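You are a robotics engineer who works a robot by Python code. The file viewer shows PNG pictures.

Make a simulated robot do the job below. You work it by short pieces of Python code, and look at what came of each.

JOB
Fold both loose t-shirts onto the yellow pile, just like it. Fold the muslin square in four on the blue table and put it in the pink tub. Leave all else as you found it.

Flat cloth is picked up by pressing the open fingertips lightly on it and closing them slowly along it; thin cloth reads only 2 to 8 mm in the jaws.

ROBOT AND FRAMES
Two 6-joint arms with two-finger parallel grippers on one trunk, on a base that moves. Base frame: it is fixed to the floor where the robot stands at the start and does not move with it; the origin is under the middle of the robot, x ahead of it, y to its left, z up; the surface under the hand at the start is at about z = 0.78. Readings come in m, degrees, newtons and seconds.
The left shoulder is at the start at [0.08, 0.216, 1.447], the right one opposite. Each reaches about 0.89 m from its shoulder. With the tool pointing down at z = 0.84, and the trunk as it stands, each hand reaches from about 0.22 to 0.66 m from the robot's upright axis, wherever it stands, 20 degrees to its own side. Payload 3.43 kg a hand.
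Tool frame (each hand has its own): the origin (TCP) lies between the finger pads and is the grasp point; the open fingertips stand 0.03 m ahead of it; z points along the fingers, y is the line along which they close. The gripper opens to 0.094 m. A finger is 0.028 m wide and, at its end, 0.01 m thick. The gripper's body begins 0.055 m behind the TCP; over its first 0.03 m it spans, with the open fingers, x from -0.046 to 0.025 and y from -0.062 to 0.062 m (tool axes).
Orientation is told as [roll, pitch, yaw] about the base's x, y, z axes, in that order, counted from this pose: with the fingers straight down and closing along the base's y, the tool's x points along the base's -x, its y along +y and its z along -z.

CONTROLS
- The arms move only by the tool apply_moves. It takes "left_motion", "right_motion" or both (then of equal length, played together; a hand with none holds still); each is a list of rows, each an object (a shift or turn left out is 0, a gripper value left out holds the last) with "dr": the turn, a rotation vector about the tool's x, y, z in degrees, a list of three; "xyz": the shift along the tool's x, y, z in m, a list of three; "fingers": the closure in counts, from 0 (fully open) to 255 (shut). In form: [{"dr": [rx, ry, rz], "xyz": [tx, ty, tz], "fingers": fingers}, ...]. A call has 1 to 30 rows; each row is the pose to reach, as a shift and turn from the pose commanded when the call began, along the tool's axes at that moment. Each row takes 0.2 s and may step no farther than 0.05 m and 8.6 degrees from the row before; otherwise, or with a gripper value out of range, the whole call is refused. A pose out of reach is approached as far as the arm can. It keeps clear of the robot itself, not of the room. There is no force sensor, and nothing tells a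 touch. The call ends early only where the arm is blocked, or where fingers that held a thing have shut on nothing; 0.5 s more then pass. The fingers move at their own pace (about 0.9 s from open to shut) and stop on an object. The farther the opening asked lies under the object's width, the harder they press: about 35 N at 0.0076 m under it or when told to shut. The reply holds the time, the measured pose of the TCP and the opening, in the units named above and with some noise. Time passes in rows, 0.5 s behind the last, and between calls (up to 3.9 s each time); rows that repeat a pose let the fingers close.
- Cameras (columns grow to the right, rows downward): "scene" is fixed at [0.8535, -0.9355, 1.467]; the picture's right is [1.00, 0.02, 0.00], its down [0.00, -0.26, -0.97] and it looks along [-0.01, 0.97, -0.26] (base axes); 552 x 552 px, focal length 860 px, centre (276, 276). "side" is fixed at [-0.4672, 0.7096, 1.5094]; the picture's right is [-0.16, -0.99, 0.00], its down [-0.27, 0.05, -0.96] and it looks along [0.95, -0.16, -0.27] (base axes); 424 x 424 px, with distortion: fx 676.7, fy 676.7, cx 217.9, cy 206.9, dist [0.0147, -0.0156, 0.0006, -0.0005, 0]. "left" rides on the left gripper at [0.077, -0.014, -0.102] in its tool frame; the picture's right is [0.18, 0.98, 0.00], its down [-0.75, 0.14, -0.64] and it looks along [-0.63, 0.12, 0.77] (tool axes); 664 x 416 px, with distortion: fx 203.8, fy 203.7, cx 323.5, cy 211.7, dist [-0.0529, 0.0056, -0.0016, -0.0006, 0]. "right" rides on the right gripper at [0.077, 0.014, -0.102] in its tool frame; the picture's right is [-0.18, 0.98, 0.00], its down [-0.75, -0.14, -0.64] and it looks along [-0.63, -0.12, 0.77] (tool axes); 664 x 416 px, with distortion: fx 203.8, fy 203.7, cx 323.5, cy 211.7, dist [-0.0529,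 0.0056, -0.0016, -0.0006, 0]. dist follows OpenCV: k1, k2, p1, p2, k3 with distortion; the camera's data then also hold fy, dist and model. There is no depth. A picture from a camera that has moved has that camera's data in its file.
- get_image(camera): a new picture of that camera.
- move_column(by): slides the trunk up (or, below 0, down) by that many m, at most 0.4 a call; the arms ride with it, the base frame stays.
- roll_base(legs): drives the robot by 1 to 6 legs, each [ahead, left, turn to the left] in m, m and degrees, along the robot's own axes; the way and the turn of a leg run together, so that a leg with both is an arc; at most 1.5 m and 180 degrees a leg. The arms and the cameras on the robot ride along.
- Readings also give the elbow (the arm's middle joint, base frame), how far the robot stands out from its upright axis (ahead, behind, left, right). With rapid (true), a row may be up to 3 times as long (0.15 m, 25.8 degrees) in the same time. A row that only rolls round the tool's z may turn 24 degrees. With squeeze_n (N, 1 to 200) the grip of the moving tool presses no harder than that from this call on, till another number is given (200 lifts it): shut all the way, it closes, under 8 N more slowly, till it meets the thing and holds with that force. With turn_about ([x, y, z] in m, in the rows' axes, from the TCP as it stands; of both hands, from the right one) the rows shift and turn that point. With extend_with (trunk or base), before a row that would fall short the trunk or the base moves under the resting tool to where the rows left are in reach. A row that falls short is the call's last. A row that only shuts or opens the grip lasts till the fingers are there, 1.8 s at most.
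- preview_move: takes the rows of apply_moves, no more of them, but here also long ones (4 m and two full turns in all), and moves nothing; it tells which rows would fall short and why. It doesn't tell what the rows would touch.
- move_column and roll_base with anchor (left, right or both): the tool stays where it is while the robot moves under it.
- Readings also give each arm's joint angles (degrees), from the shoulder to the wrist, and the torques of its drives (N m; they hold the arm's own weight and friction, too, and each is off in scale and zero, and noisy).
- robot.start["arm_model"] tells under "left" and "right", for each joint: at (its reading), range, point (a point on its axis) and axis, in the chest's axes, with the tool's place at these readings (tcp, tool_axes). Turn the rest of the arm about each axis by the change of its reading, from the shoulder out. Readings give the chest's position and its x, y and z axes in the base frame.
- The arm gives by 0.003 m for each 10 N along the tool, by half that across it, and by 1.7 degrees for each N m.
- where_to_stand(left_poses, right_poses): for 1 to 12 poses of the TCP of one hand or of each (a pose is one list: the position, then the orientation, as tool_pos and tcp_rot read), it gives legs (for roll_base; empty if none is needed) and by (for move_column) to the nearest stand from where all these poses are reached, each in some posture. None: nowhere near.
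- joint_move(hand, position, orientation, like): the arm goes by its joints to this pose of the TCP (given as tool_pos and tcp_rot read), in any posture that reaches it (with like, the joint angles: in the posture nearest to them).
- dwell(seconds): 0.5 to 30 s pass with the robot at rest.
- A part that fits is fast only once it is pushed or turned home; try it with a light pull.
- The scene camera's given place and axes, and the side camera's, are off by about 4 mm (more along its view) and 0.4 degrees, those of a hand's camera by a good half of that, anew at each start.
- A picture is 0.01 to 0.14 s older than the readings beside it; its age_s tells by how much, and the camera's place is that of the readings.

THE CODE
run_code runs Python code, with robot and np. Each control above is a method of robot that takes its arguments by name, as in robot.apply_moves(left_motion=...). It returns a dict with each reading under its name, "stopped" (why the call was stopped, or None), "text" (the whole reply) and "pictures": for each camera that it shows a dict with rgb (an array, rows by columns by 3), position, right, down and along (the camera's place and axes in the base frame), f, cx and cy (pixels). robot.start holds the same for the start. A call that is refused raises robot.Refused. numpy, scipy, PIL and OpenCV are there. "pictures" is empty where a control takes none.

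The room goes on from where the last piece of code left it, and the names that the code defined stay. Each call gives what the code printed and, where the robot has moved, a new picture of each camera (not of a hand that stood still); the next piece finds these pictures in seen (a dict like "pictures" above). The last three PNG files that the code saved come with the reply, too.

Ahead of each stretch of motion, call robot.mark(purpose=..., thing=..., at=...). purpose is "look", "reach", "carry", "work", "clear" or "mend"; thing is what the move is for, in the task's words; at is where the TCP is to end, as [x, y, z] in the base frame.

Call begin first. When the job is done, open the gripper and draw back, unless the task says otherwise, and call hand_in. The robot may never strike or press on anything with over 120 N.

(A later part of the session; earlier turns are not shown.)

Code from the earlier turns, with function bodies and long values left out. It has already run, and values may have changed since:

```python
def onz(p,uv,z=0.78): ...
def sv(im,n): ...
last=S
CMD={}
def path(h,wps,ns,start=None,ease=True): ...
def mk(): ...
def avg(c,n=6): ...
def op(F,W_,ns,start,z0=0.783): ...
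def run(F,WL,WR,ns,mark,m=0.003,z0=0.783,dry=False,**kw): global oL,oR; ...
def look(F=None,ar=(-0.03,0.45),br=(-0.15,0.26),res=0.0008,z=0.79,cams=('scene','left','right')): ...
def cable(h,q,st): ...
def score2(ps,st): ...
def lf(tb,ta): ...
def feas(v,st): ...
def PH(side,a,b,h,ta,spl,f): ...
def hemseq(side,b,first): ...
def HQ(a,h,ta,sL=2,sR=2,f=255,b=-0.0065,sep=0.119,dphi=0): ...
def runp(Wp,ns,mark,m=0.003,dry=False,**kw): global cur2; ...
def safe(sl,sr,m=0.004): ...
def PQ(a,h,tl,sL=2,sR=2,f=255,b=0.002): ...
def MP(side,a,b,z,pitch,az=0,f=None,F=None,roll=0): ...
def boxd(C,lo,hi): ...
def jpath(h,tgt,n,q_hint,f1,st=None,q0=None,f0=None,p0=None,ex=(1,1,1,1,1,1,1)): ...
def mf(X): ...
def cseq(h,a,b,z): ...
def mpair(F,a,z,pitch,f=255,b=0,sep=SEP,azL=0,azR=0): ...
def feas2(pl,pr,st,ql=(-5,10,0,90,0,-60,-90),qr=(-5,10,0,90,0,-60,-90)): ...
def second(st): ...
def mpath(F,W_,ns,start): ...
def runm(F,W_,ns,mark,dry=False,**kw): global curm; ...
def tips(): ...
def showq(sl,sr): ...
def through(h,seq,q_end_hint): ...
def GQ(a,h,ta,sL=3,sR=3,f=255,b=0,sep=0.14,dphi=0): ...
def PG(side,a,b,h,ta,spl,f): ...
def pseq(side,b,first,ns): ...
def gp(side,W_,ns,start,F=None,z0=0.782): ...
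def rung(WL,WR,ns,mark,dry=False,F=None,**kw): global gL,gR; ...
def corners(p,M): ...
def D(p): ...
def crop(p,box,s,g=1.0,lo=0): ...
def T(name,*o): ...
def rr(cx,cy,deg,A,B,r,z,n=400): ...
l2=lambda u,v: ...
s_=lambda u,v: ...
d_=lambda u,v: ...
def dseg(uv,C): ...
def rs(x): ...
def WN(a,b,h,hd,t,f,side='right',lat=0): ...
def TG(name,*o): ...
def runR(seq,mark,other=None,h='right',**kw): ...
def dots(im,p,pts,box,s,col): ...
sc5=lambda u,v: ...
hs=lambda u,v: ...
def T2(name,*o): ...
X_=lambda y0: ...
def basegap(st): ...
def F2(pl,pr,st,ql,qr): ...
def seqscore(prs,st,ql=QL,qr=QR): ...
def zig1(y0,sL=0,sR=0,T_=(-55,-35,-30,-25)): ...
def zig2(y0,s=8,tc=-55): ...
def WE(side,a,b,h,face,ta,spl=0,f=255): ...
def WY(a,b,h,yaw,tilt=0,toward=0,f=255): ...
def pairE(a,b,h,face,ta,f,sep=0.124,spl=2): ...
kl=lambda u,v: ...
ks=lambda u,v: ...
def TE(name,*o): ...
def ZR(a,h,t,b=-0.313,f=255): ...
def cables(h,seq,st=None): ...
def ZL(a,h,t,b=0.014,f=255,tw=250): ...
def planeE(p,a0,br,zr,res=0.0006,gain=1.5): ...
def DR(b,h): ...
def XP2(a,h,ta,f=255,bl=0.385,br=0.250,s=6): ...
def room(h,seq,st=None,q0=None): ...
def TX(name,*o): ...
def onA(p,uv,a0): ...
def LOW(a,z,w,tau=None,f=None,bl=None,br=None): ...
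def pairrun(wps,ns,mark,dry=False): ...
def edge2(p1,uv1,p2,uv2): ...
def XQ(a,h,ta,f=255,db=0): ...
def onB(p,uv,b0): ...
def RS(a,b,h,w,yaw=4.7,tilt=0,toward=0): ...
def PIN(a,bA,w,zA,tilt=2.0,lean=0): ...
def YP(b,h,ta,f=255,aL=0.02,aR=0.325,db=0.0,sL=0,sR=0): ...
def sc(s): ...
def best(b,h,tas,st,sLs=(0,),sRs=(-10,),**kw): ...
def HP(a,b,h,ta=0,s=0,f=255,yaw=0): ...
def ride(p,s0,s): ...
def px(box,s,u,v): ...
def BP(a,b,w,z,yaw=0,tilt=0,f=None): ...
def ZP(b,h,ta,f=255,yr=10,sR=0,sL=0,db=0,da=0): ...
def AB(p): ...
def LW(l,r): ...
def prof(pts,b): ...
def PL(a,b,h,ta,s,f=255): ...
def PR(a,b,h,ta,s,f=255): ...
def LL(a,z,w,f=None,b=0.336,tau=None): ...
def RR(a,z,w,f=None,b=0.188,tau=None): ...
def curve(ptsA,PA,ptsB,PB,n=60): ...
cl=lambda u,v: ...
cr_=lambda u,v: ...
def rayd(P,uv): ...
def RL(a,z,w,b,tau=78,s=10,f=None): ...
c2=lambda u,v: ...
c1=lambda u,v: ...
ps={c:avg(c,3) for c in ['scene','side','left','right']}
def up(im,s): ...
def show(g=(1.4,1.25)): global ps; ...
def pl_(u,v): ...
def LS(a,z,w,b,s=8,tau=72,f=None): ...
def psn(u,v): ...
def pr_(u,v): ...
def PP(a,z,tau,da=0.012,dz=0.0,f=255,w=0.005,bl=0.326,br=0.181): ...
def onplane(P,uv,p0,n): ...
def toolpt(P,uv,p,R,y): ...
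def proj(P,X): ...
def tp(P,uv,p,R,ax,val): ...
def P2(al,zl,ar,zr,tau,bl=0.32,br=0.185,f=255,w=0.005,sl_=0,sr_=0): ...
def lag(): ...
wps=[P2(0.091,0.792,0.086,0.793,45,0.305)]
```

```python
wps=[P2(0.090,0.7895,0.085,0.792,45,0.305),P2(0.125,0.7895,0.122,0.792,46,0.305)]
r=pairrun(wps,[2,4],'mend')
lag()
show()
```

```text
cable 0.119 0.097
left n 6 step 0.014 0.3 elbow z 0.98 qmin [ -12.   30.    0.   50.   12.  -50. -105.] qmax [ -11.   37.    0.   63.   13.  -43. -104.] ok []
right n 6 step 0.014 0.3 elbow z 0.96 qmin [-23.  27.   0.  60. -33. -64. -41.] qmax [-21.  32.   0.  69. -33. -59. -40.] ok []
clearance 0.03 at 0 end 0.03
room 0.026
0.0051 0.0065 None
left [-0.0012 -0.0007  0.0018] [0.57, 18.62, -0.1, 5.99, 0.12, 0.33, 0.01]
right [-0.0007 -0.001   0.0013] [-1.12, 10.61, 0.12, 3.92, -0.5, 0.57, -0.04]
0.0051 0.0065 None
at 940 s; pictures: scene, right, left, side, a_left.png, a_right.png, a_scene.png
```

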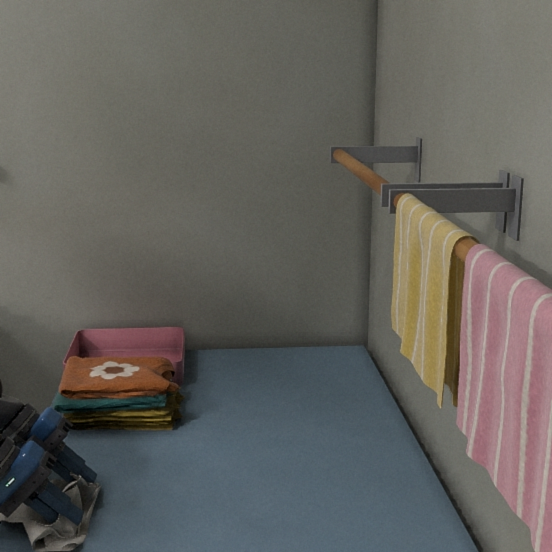

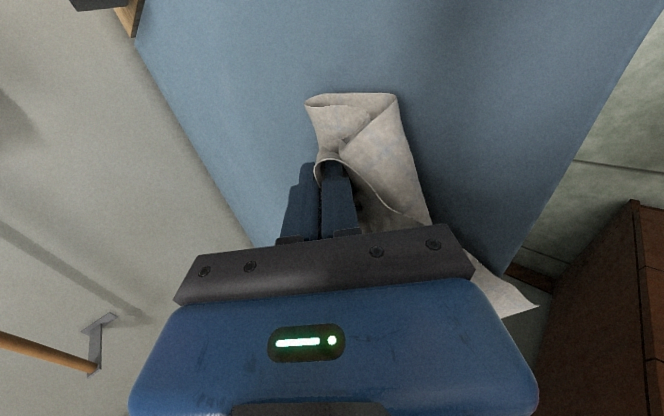

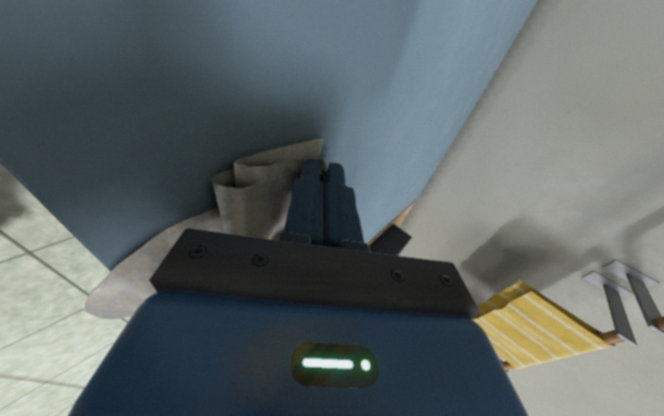

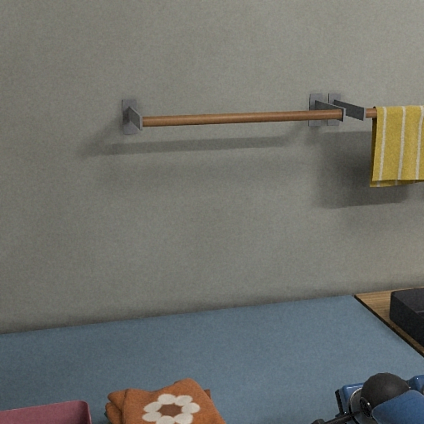

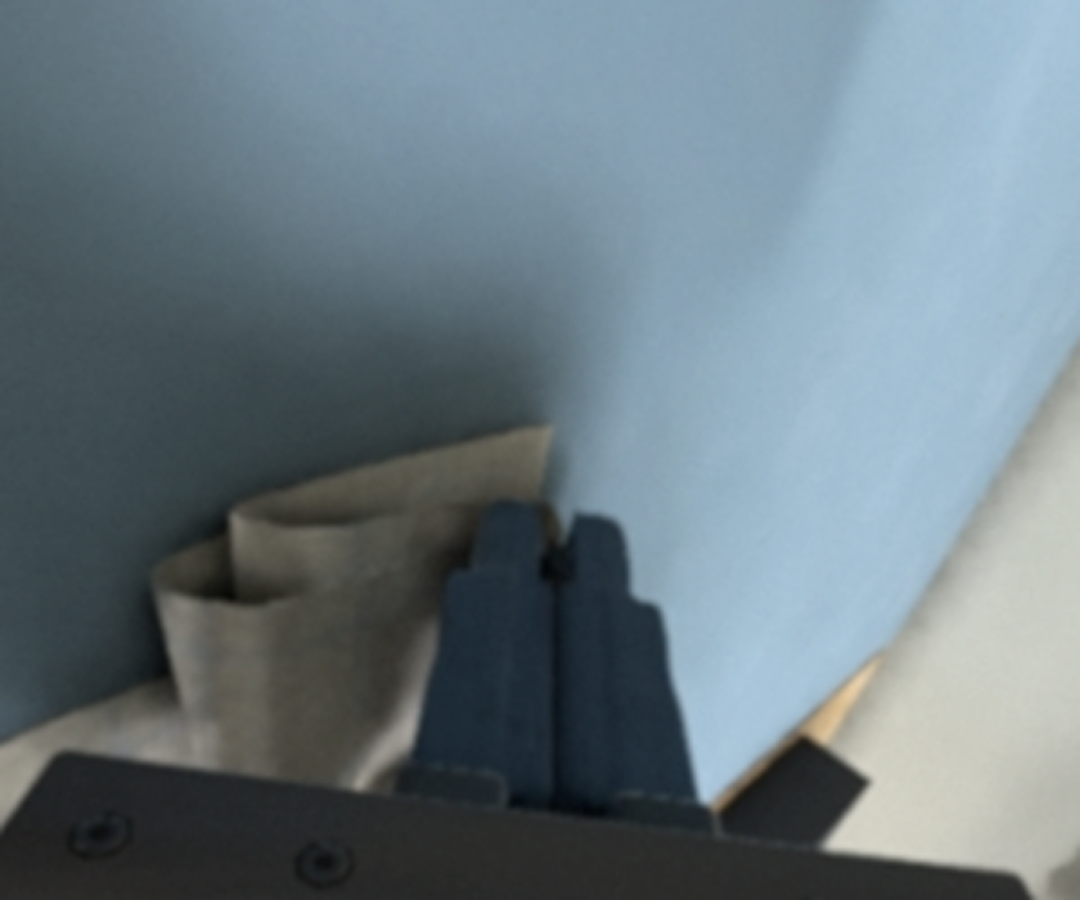

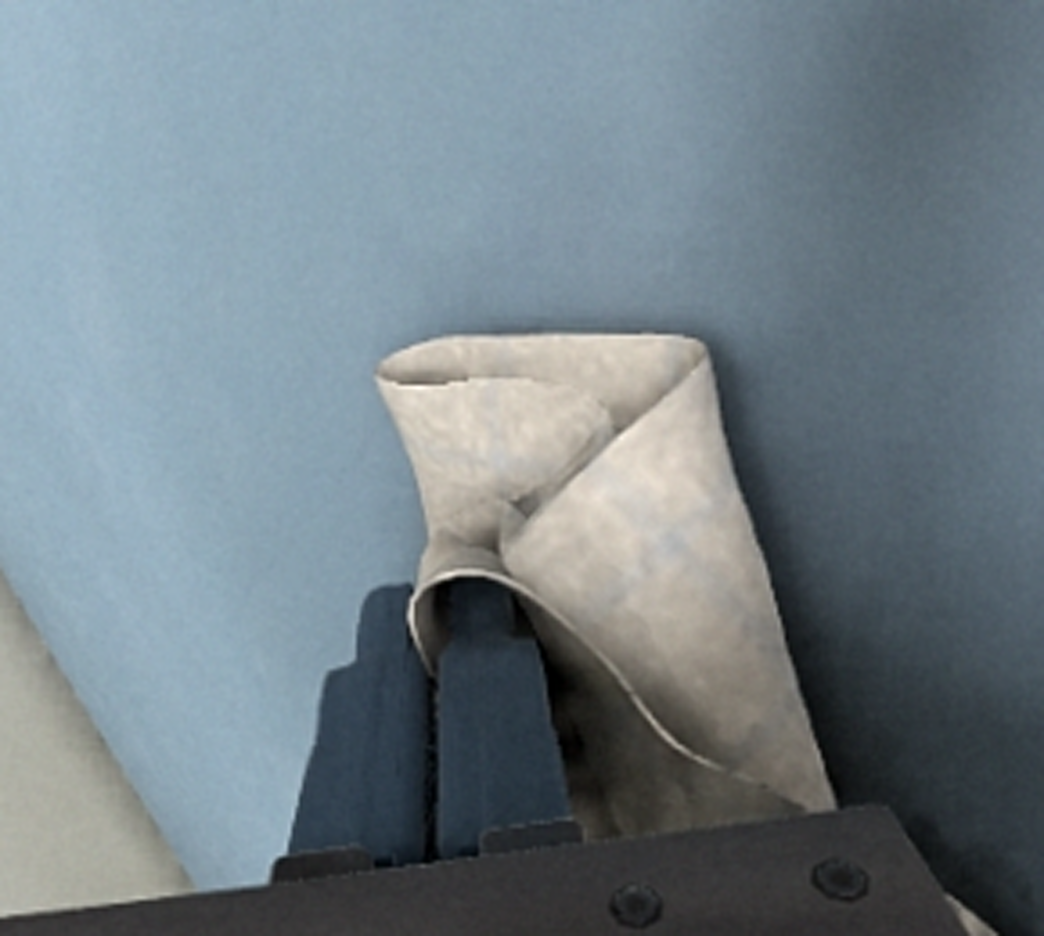

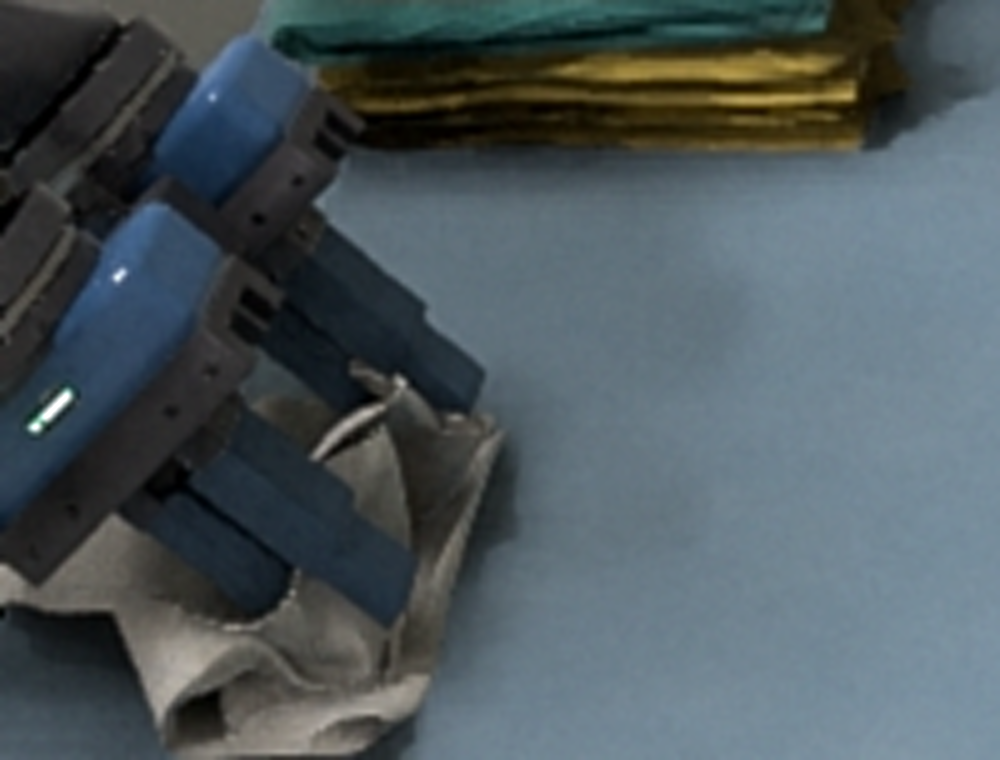

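```python
w1=[P2(0.195,0.7895,0.198,0.792,49,0.308,0.186)]
w2=[P2(0.192,0.815,0.192,0.817,48,0.312,0.185),P2(0.165,0.848,0.166,0.846,47,0.320,0.183),P2(0.115,0.850,0.118,0.848,48,0.326,0.182),P2(0.070,0.825,0.076,0.825,50,0.328,0.182),P2(0.050,0.806,0.058,0.807,52,0.328,0.182)]
print(pairrun(w1+w2,[6,2,3,3,3,3],'mend',dry=True))
r=pairrun(w1+w2[:3],[6,2,3,3],'mend')
lag()
show()
```

```text
cable 0.117 0.089
left n 20 step 0.020 0.7 elbow z 0.94 qmin [ -13.   20.    0.   12.   13.  -54. -116.] qmax [  -7.   59.    0.   78.   23.  -21. -105.] BAD [(2, np.float64(0.006), np.float64(0.5)), (3, np.float64(0.014), np.float64(1.1)), (4, np.float64(0.019), np.float64(1.4)), (5, np.float64(0.02), np.float64(1.5)), (6, np.float64(0.016), np.float64(1.3)), (7, np.float64(0.009), np.float64(0.8))]
right n 20 step 0.022 0.7 elbow z 0.94 qmin [-27.  21.   0.  29. -42. -67. -46.] qmax [-17.  48.   0.  78. -31. -43. -31.] ok []
clearance 0.028 at 1 end 0.056
room 0.024
False
cable 0.117 0.101
left n 14 step 0.020 0.5 elbow z 0.99 qmin [ -13.   34.    0.   12.   13.  -53. -116.] qmax [  -9.   59.    0.   66.   23.  -21. -105.] BAD [(2, np.float64(0.006), np.float64(0.5)), (3, np.float64(0.014), np.float64(1.1)), (4, np.float64(0.019), np.float64(1.4)), (5, np.float64(0.02), np.float64(1.5)), (6, np.float64(0.016), np.float64(1.3)), (7, np.float64(0.009), np.float64(0.8))]
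right n 14 step 0.022 0.5 elbow z 0.98 qmin [-21.  30.   0.  29. -42. -66. -46.] qmax [-17.  48.   0.  72. -31. -43. -31.] ok []
clearance 0.028 at 1 end 0.054
room 0.024
left [-0.0012 -0.0007  0.0018] [0.57, 18.62, -0.1, 5.99, 0.12, 0.33, 0.01]
right [-0.0007 -0.001   0.0013] [-1.12, 10.61, 0.12, 3.92, -0.5, 0.57, -0.04]
0.0051 0.0065 None
at 940 s; pictures: a_left.png, a_right.png, a_scene.png
```

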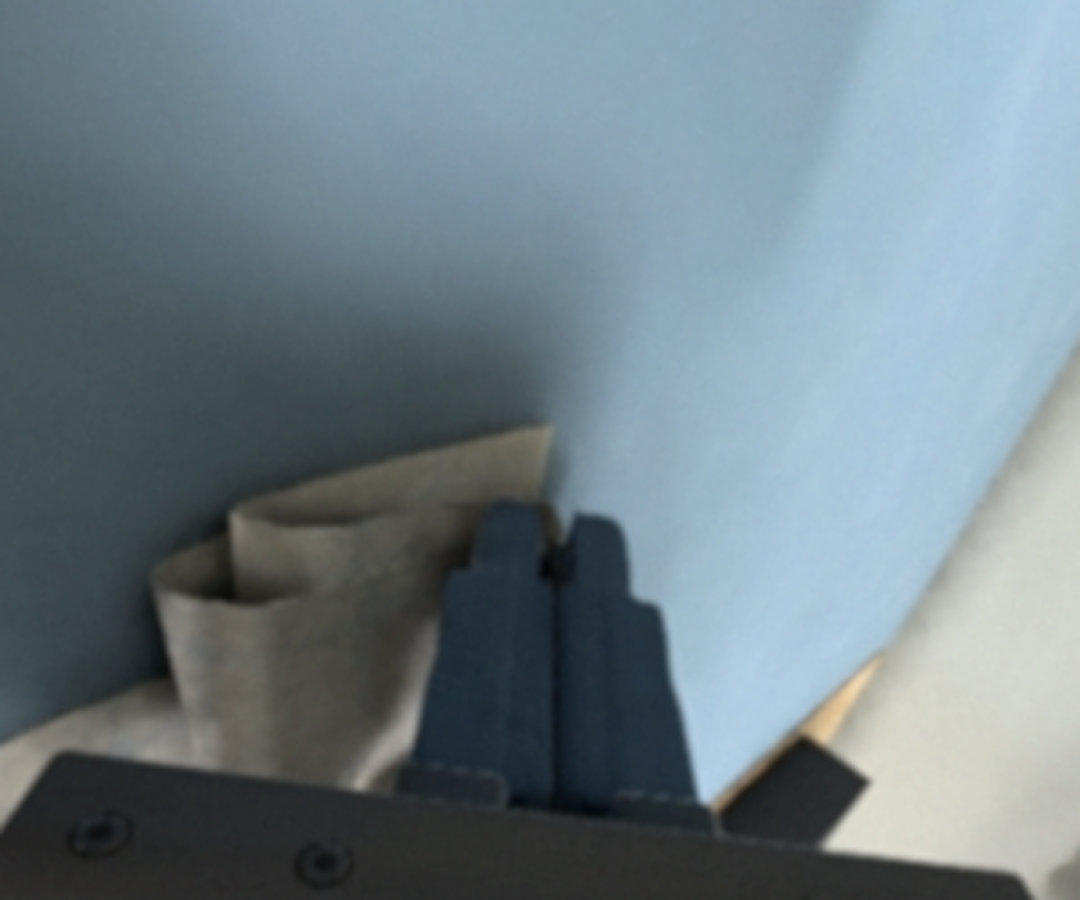

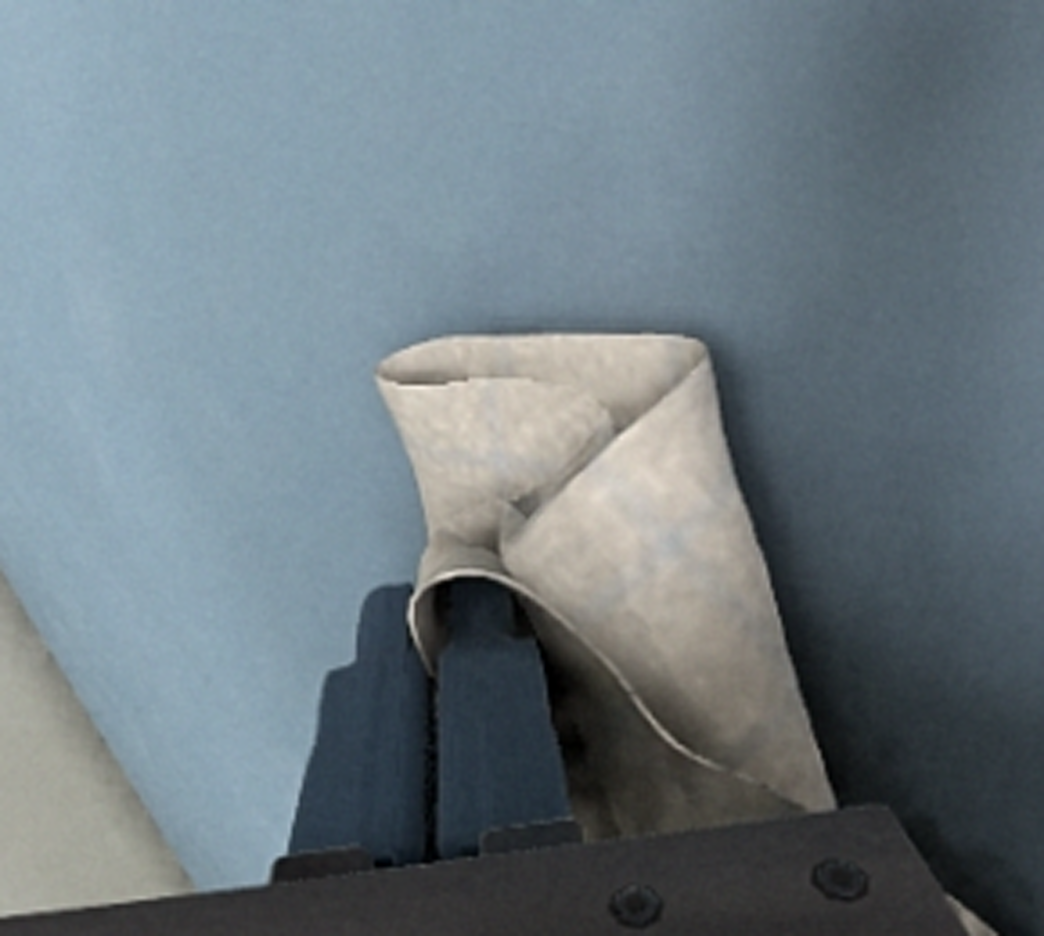

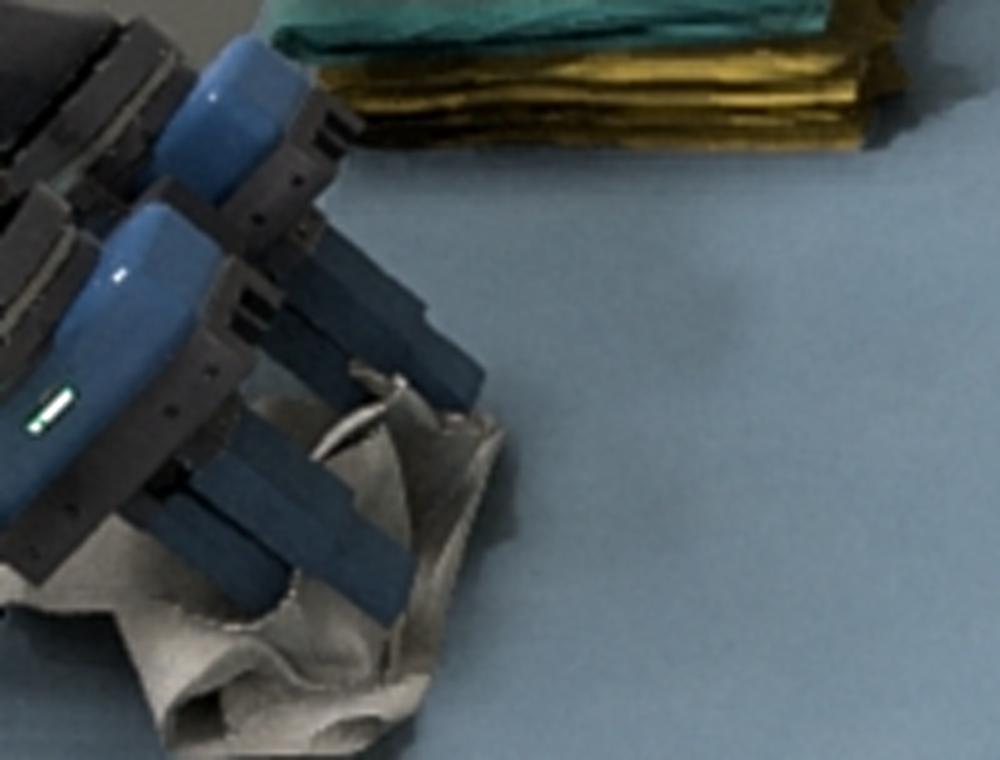

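```python
w1=[P2(0.166,0.7895,0.170,0.792,49,0.303,0.183)]
w2=[P2(0.164,0.815,0.166,0.817,48,0.308,0.182),P2(0.138,0.848,0.140,0.846,47,0.316,0.180),P2(0.090,0.850,0.093,0.848,49,0.322,0.179)]
r=pairrun(w1+w2,[4,2,3,3],'mend')
lag()
show()
```

```text
cable 0.117 0.097
left n 12 step 0.019 0.8 elbow z 0.97 qmin [ -12.   29.    0.   25.   13.  -56. -112.] qmax [  -9.   50.    0.   74.   19.  -28. -104.] ok []
right n 12 step 0.019 0.8 elbow z 0.96 qmin [-23.  26.   0.  46. -38. -68. -46.] qmax [-18.  39.   0.  78. -31. -49. -36.] ok []
clearance 0.029 at 0 end 0.053
room 0.021
0.0051 0.0065 None
left [-0.0005 -0.0005  0.0006] [0.24, 18.64, -0.13, 6.45, 0.21, 0.61, 0.02]
right [ 0.0001 -0.0012  0.    ] [-0.76, 10.92, -0.04, 4.29, -0.62, 0.9, 0.01]
0.0051 0.0065 None
at 954 s; pictures: scene, right, left, side, a_left.png, a_right.png, a_scene.png
```

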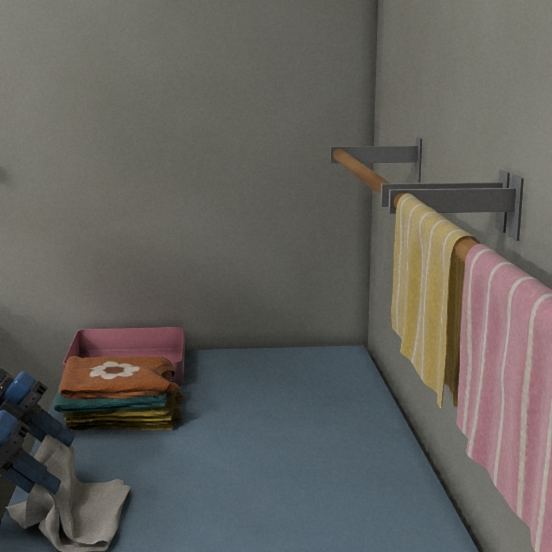

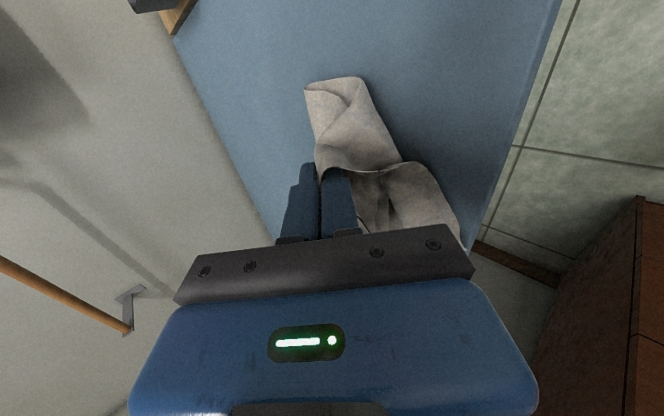

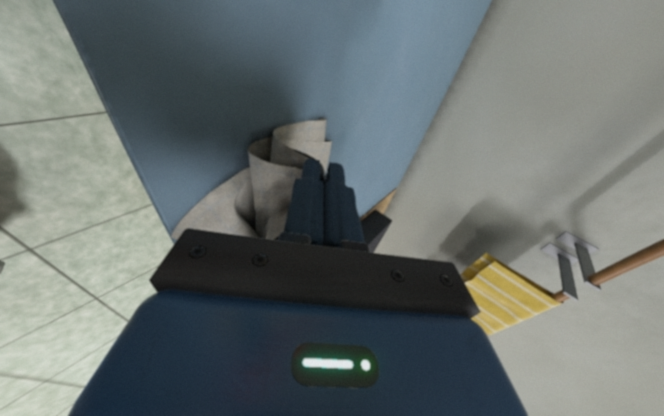

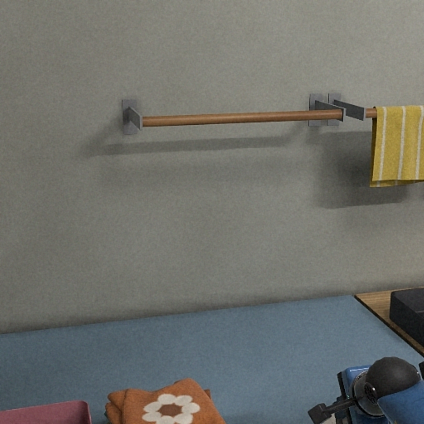

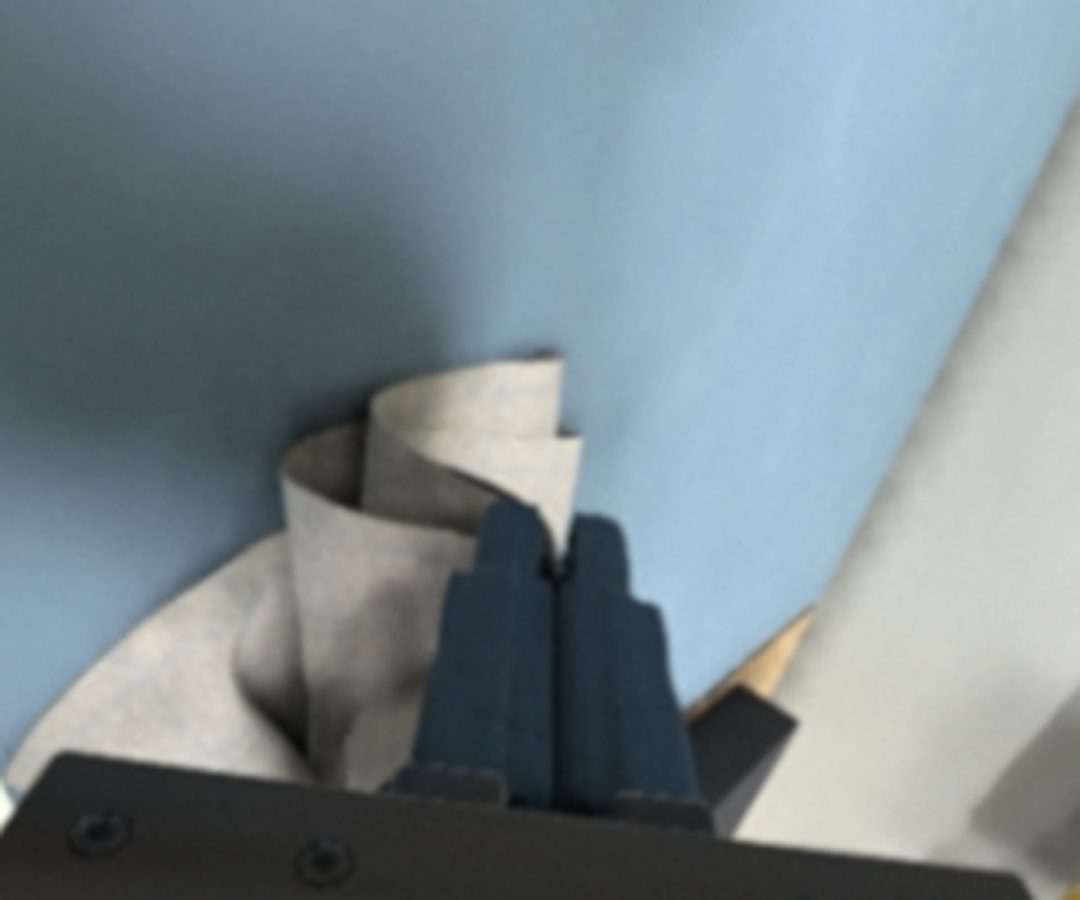

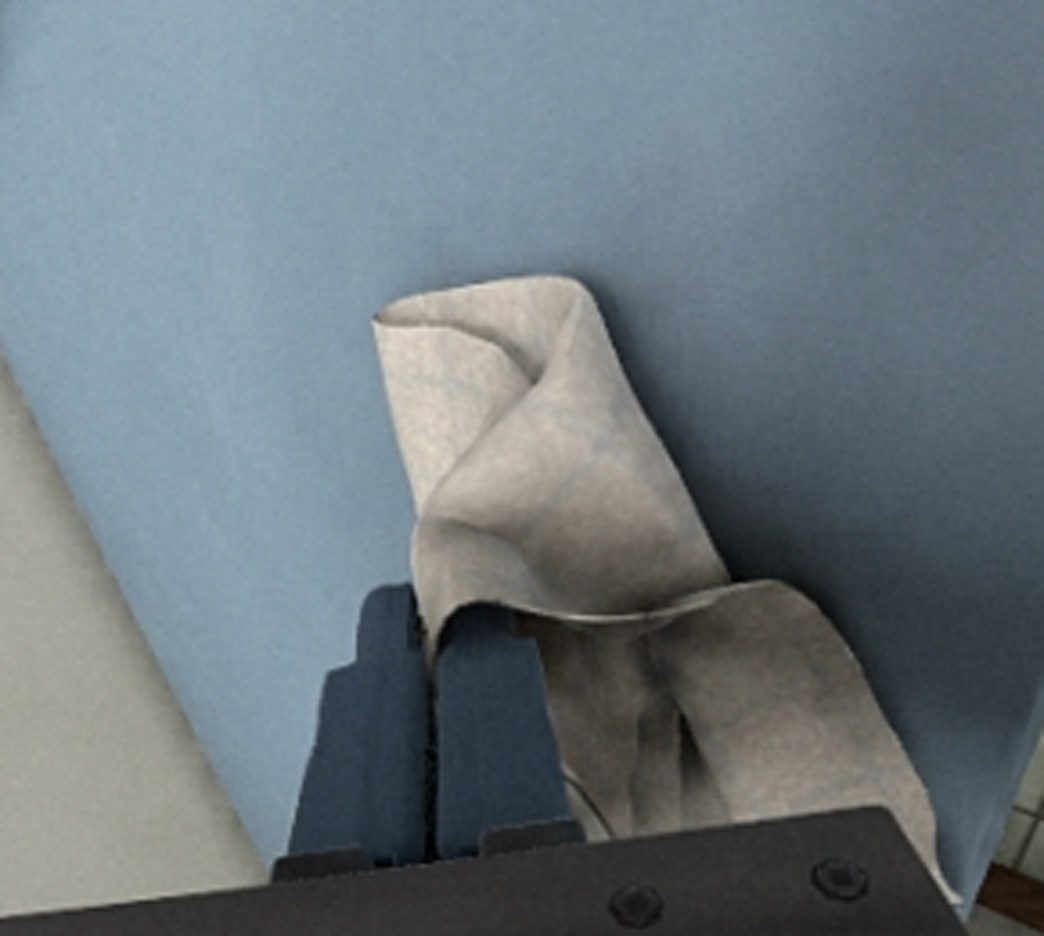

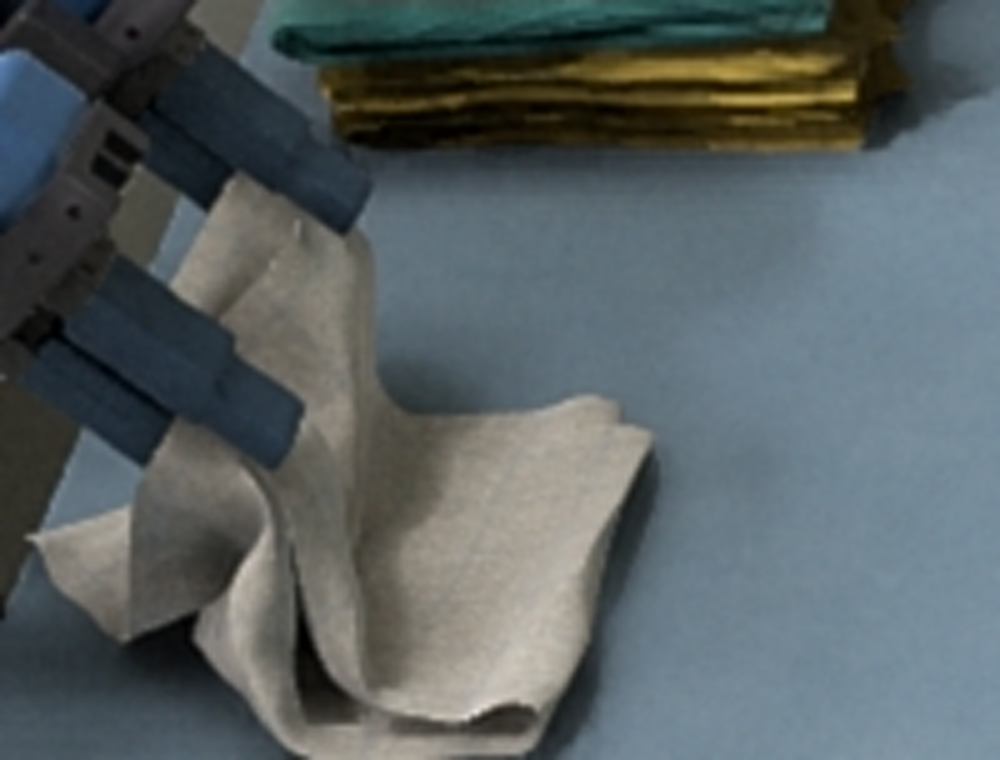

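```python
w=[P2(0.075,0.852,0.062,0.828,50,0.308,0.168),P2(0.060,0.850,0.042,0.803,52,0.287,0.153)]
r=pairrun(w,[3,3],'mend')
show()
sv(crop(ps['left'],(100,60,400,290),3.6,1.4),'a_left.png')
```

```text
cable 0.117 0.091
left n 6 step 0.010 0.7 elbow z 0.95 qmin [ -12.   21.    0.   76.   11.  -56. -104.] qmax [  -9.   28.    0.   84.   13.  -55. -101.] ok []
right n 6 step 0.014 0.7 elbow z 0.93 qmin [-26.  15.   0.  80. -39. -68. -44.] qmax [-24.  24.   0.  85. -34. -64. -39.] ok []
clearance 0.044 at 5 end 0.044
room 0.059
0.0051 0.0065 None
0.0051 0.0065 None
at 956 s; pictures: scene, right, left, side, a_right.png, a_scene.png, a_left.png
```

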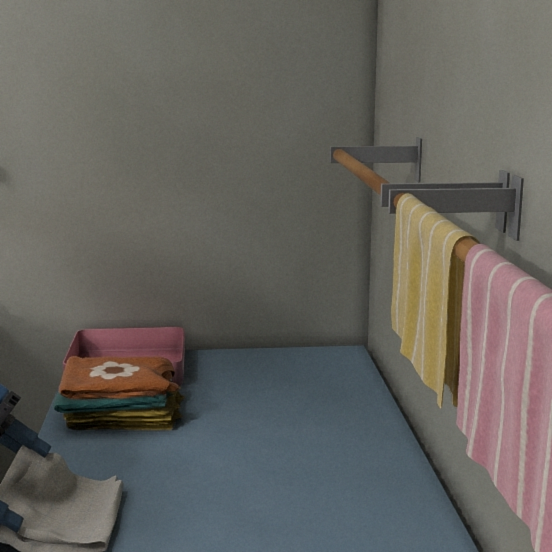

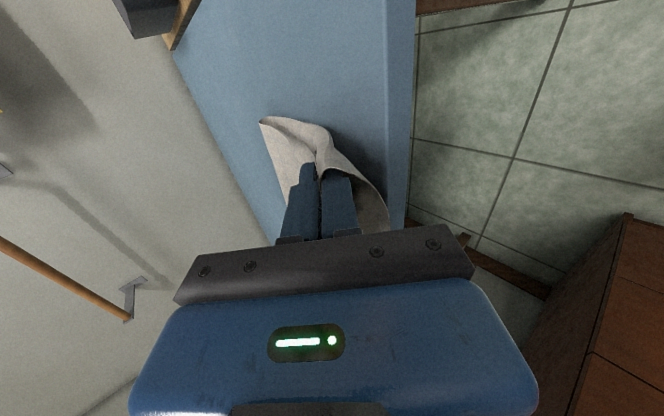

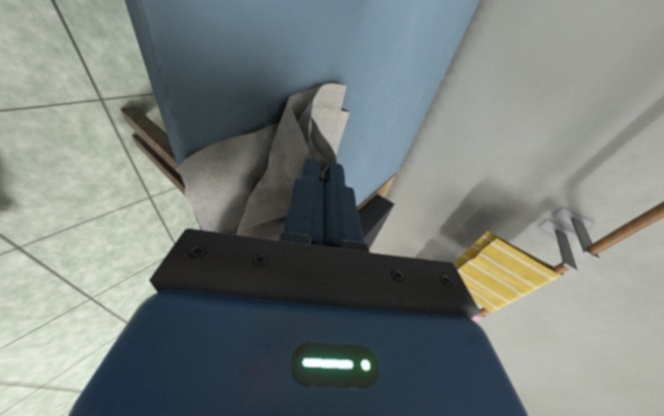

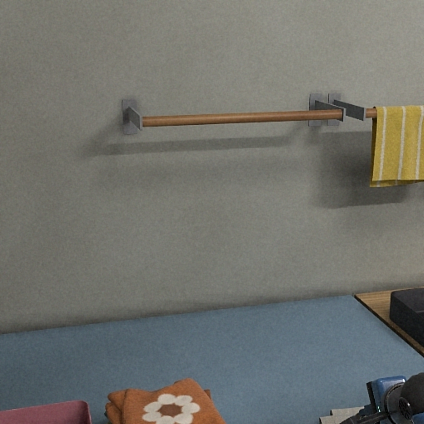

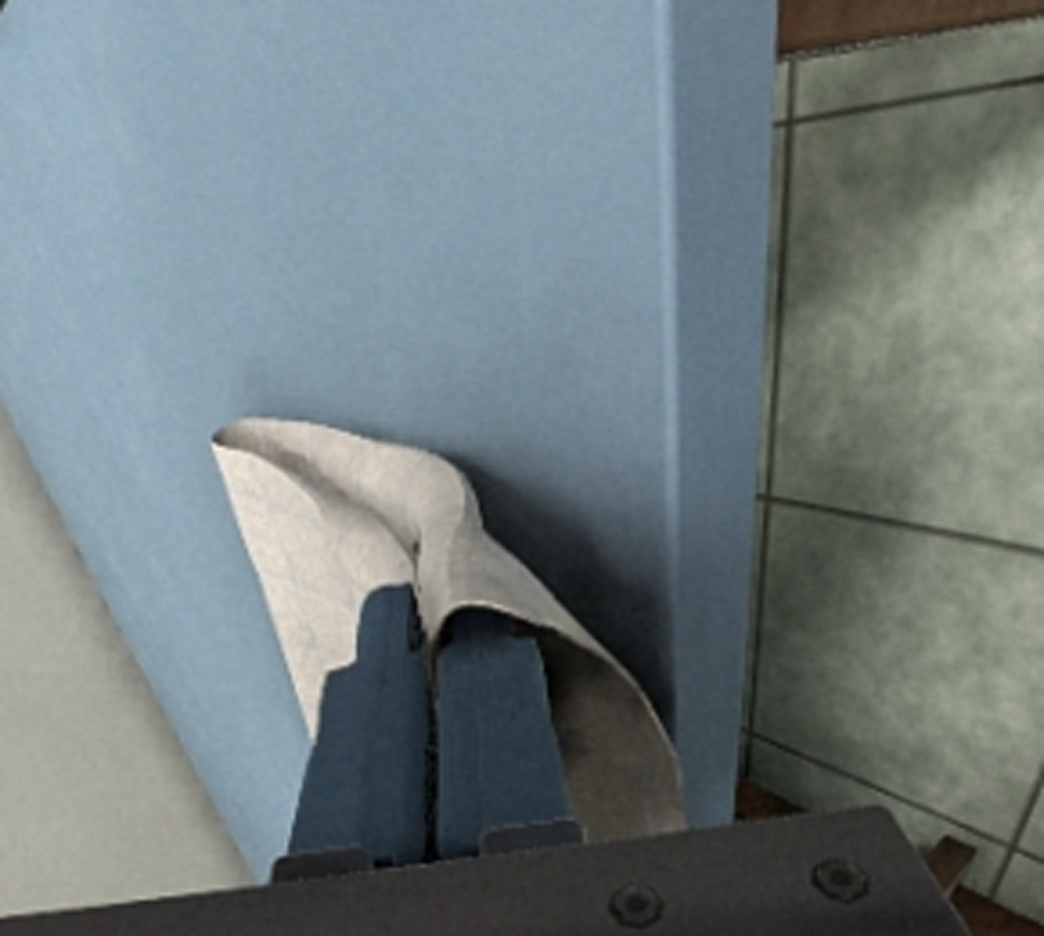

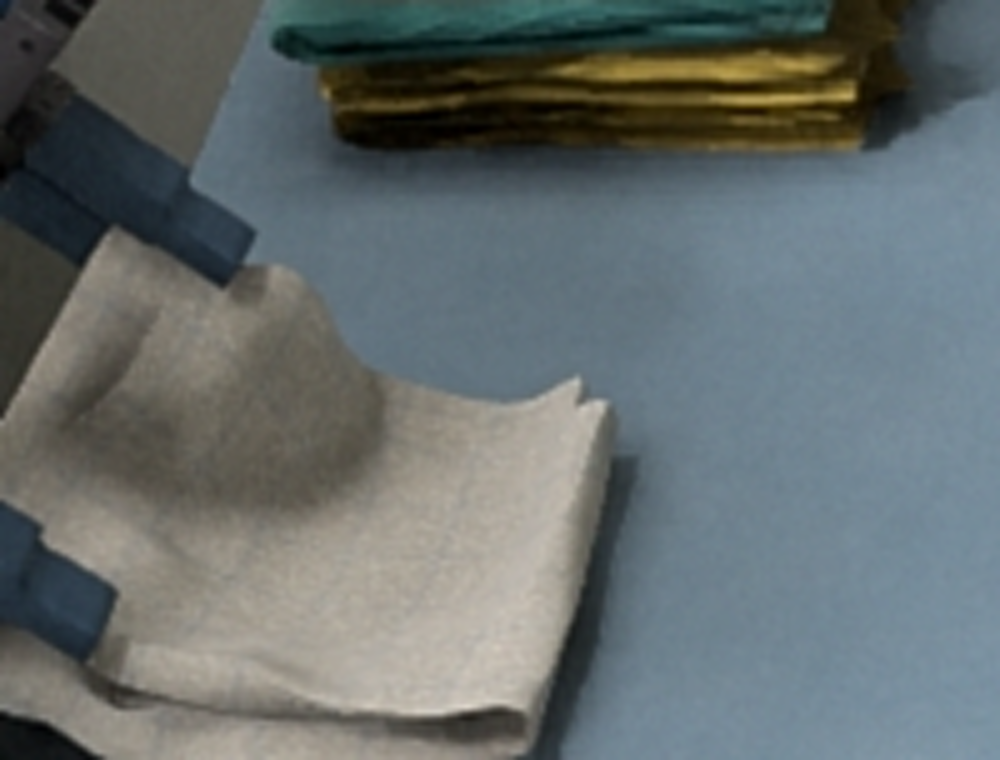

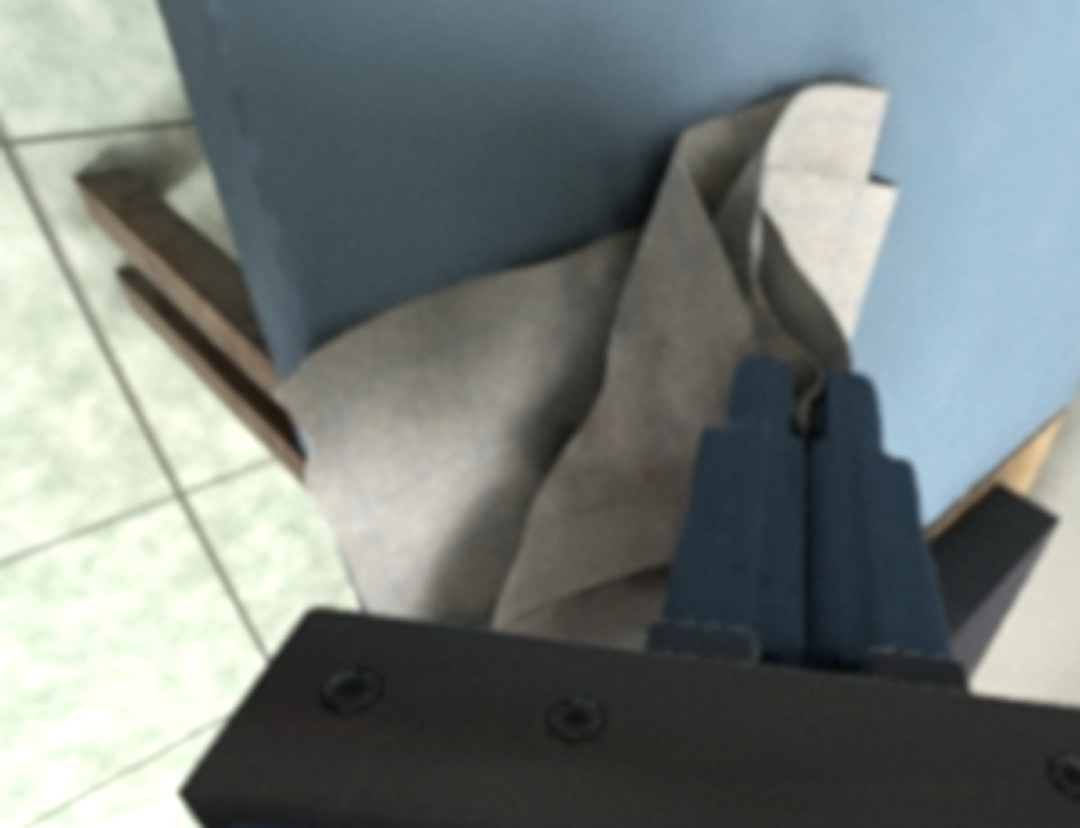

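```python
L_=ps['left'];S_=ps['scene'];R_=ps['right']
def pl2(u,v): return px((100,60),3.6,u,v)
for nm,uv in dict(corner=(275,390),side1=(400,305),side2=(520,268),side3=(635,230),end1=(310,480),end2=(362,605),innerfar=(886,92),outerfar=(897,185),inner1=(690,130)).items():
    print(nm,[np.round(AB(onz(L_,pl2(*uv),z)[0]),3) for z in (0.779,0.783,0.79)])
for nm,(u,v) in dict(far=(578,378),far2=(610,405),near=(530,750),nearL4=(525,712),fold4=(130,690)).items():
    print(nm,[np.round(AB(onz(S_,psn(u,v),z)[0]),3) for z in (0.783,0.79,0.797)])
for nm,uv in dict(O=(215,440),f12=(250,420),f12b=(440,455),end=(683,800)).items():
    print(nm,[np.round(AB(onz(R_,pr_(*uv),z)[0]),3) for z in (0.783,0.79)])
```

```text
corner [array([-0.01 ,  0.284,  0.779]), array([-0.012,  0.286,  0.783]), array([-0.014,  0.291,  0.79 ])]
side1 [array([0.016, 0.294, 0.779]), array([0.014, 0.296, 0.783]), array([0.011, 0.3  , 0.79 ])]
side2 [array([0.045, 0.296, 0.779]), array([0.042, 0.298, 0.783]), array([0.037, 0.302, 0.79 ])]
side3 [array([0.078, 0.298, 0.779]), array([0.075, 0.301, 0.783]), array([0.068, 0.304, 0.79 ])]
end1 [array([-0.01 ,  0.262,  0.779]), array([-0.011,  0.265,  0.783]), array([-0.013,  0.27 ,  0.79 ])]
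end2 [array([-0.008,  0.221,  0.779]), array([-0.009,  0.226,  0.783]), array([-0.011,  0.233,  0.79 ])]
innerfar [array([0.182, 0.326, 0.779]), array([0.175, 0.328, 0.783]), array([0.164, 0.33 , 0.79 ])]
outerfar [array([0.204, 0.294, 0.779]), array([0.197, 0.297, 0.783]), array([0.184, 0.301, 0.79 ])]
inner1 [array([0.095, 0.321, 0.779]), array([0.091, 0.322, 0.783]), array([0.084, 0.325, 0.79 ])]
far [array([0.16 , 0.358, 0.783]), array([0.162, 0.345, 0.79 ]), array([0.163, 0.331, 0.797])]
far2 [array([0.172, 0.338, 0.783]), array([0.174, 0.325, 0.79 ]), array([0.176, 0.312, 0.797])]
near [array([0.171, 0.134, 0.783]), array([0.172, 0.122, 0.79 ]), array([0.174, 0.111, 0.797])]
nearL4 [array([0.167, 0.154, 0.783]), array([0.169, 0.142, 0.79 ]), array([0.17 , 0.131, 0.797])]
fold4 [array([0.05 , 0.173, 0.783]), array([0.053, 0.162, 0.79 ]), array([0.056, 0.15 , 0.797])]
O [array([0.201, 0.137, 0.783]), array([0.18 , 0.132, 0.79 ])]
f12 [array([0.163, 0.126, 0.783]), array([0.145, 0.122, 0.79 ])]
f12b [array([0.064, 0.124, 0.783]), array([0.054, 0.121, 0.79 ])]
end [array([-0.001,  0.187,  0.783]), array([-0.006,  0.178,  0.79 ])]
at 956 s; pictures: none, as the robot has not moved
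```

```python
sl=path('left',[LS(0.040,0.822,0.005,0.291,0,55,f=255),LS(0.024,0.797,0.005,0.293,0,58,f=255)],[2,3])
sl+=[LS(0.024,0.796,0.016,0.293,0,58),LS(0.024,0.795,0.024,0.294,0,58),LS(0.024,0.795,0.026,0.301,0,58),LS(0.024,0.795,0.026,0.312,0,58),LS(0.024,0.795,0.026,0.324,0,58),LS(0.024,0.795,0.026,0.337,0,58),LS(0.025,0.800,0.026,0.348,1,57),LS(0.030,0.818,0.02,0.350,3,55)]
r=runR(sl,'work',h='left')
def show2():
    global ps
    ps={c:avg(c,3) for c in ['scene','left','right']}
    sv(crop(ps['left'],(100,60,420,290),3.4,1.4),'a_left.png')
    sv(crop(ps['right'],(220,60,520,290),3.6,1.25),'a_right.png')
    sv(crop(ps['scene'],(0,400,200,552),5,1.4),'a_scene.png')
    print(last['left_gripper_width'],last['right_gripper_width'],last['stopped'])
show2()
```

```text
left n 13 step 0.020 2.8 elbow z 0.92 qmin [ -12.   12.    0.   82.   12.  -51. -118.] qmax [  -3.   18.    0.   85.   25.  -40. -102.] ok []
clearance 0.047 at 0 end 0.11
room 0.066
0.0198 0.0065 None
0.0198 0.0065 None
at 959 s; pictures: scene, left, side, a_left.png, a_right.png, a_scene.png
```

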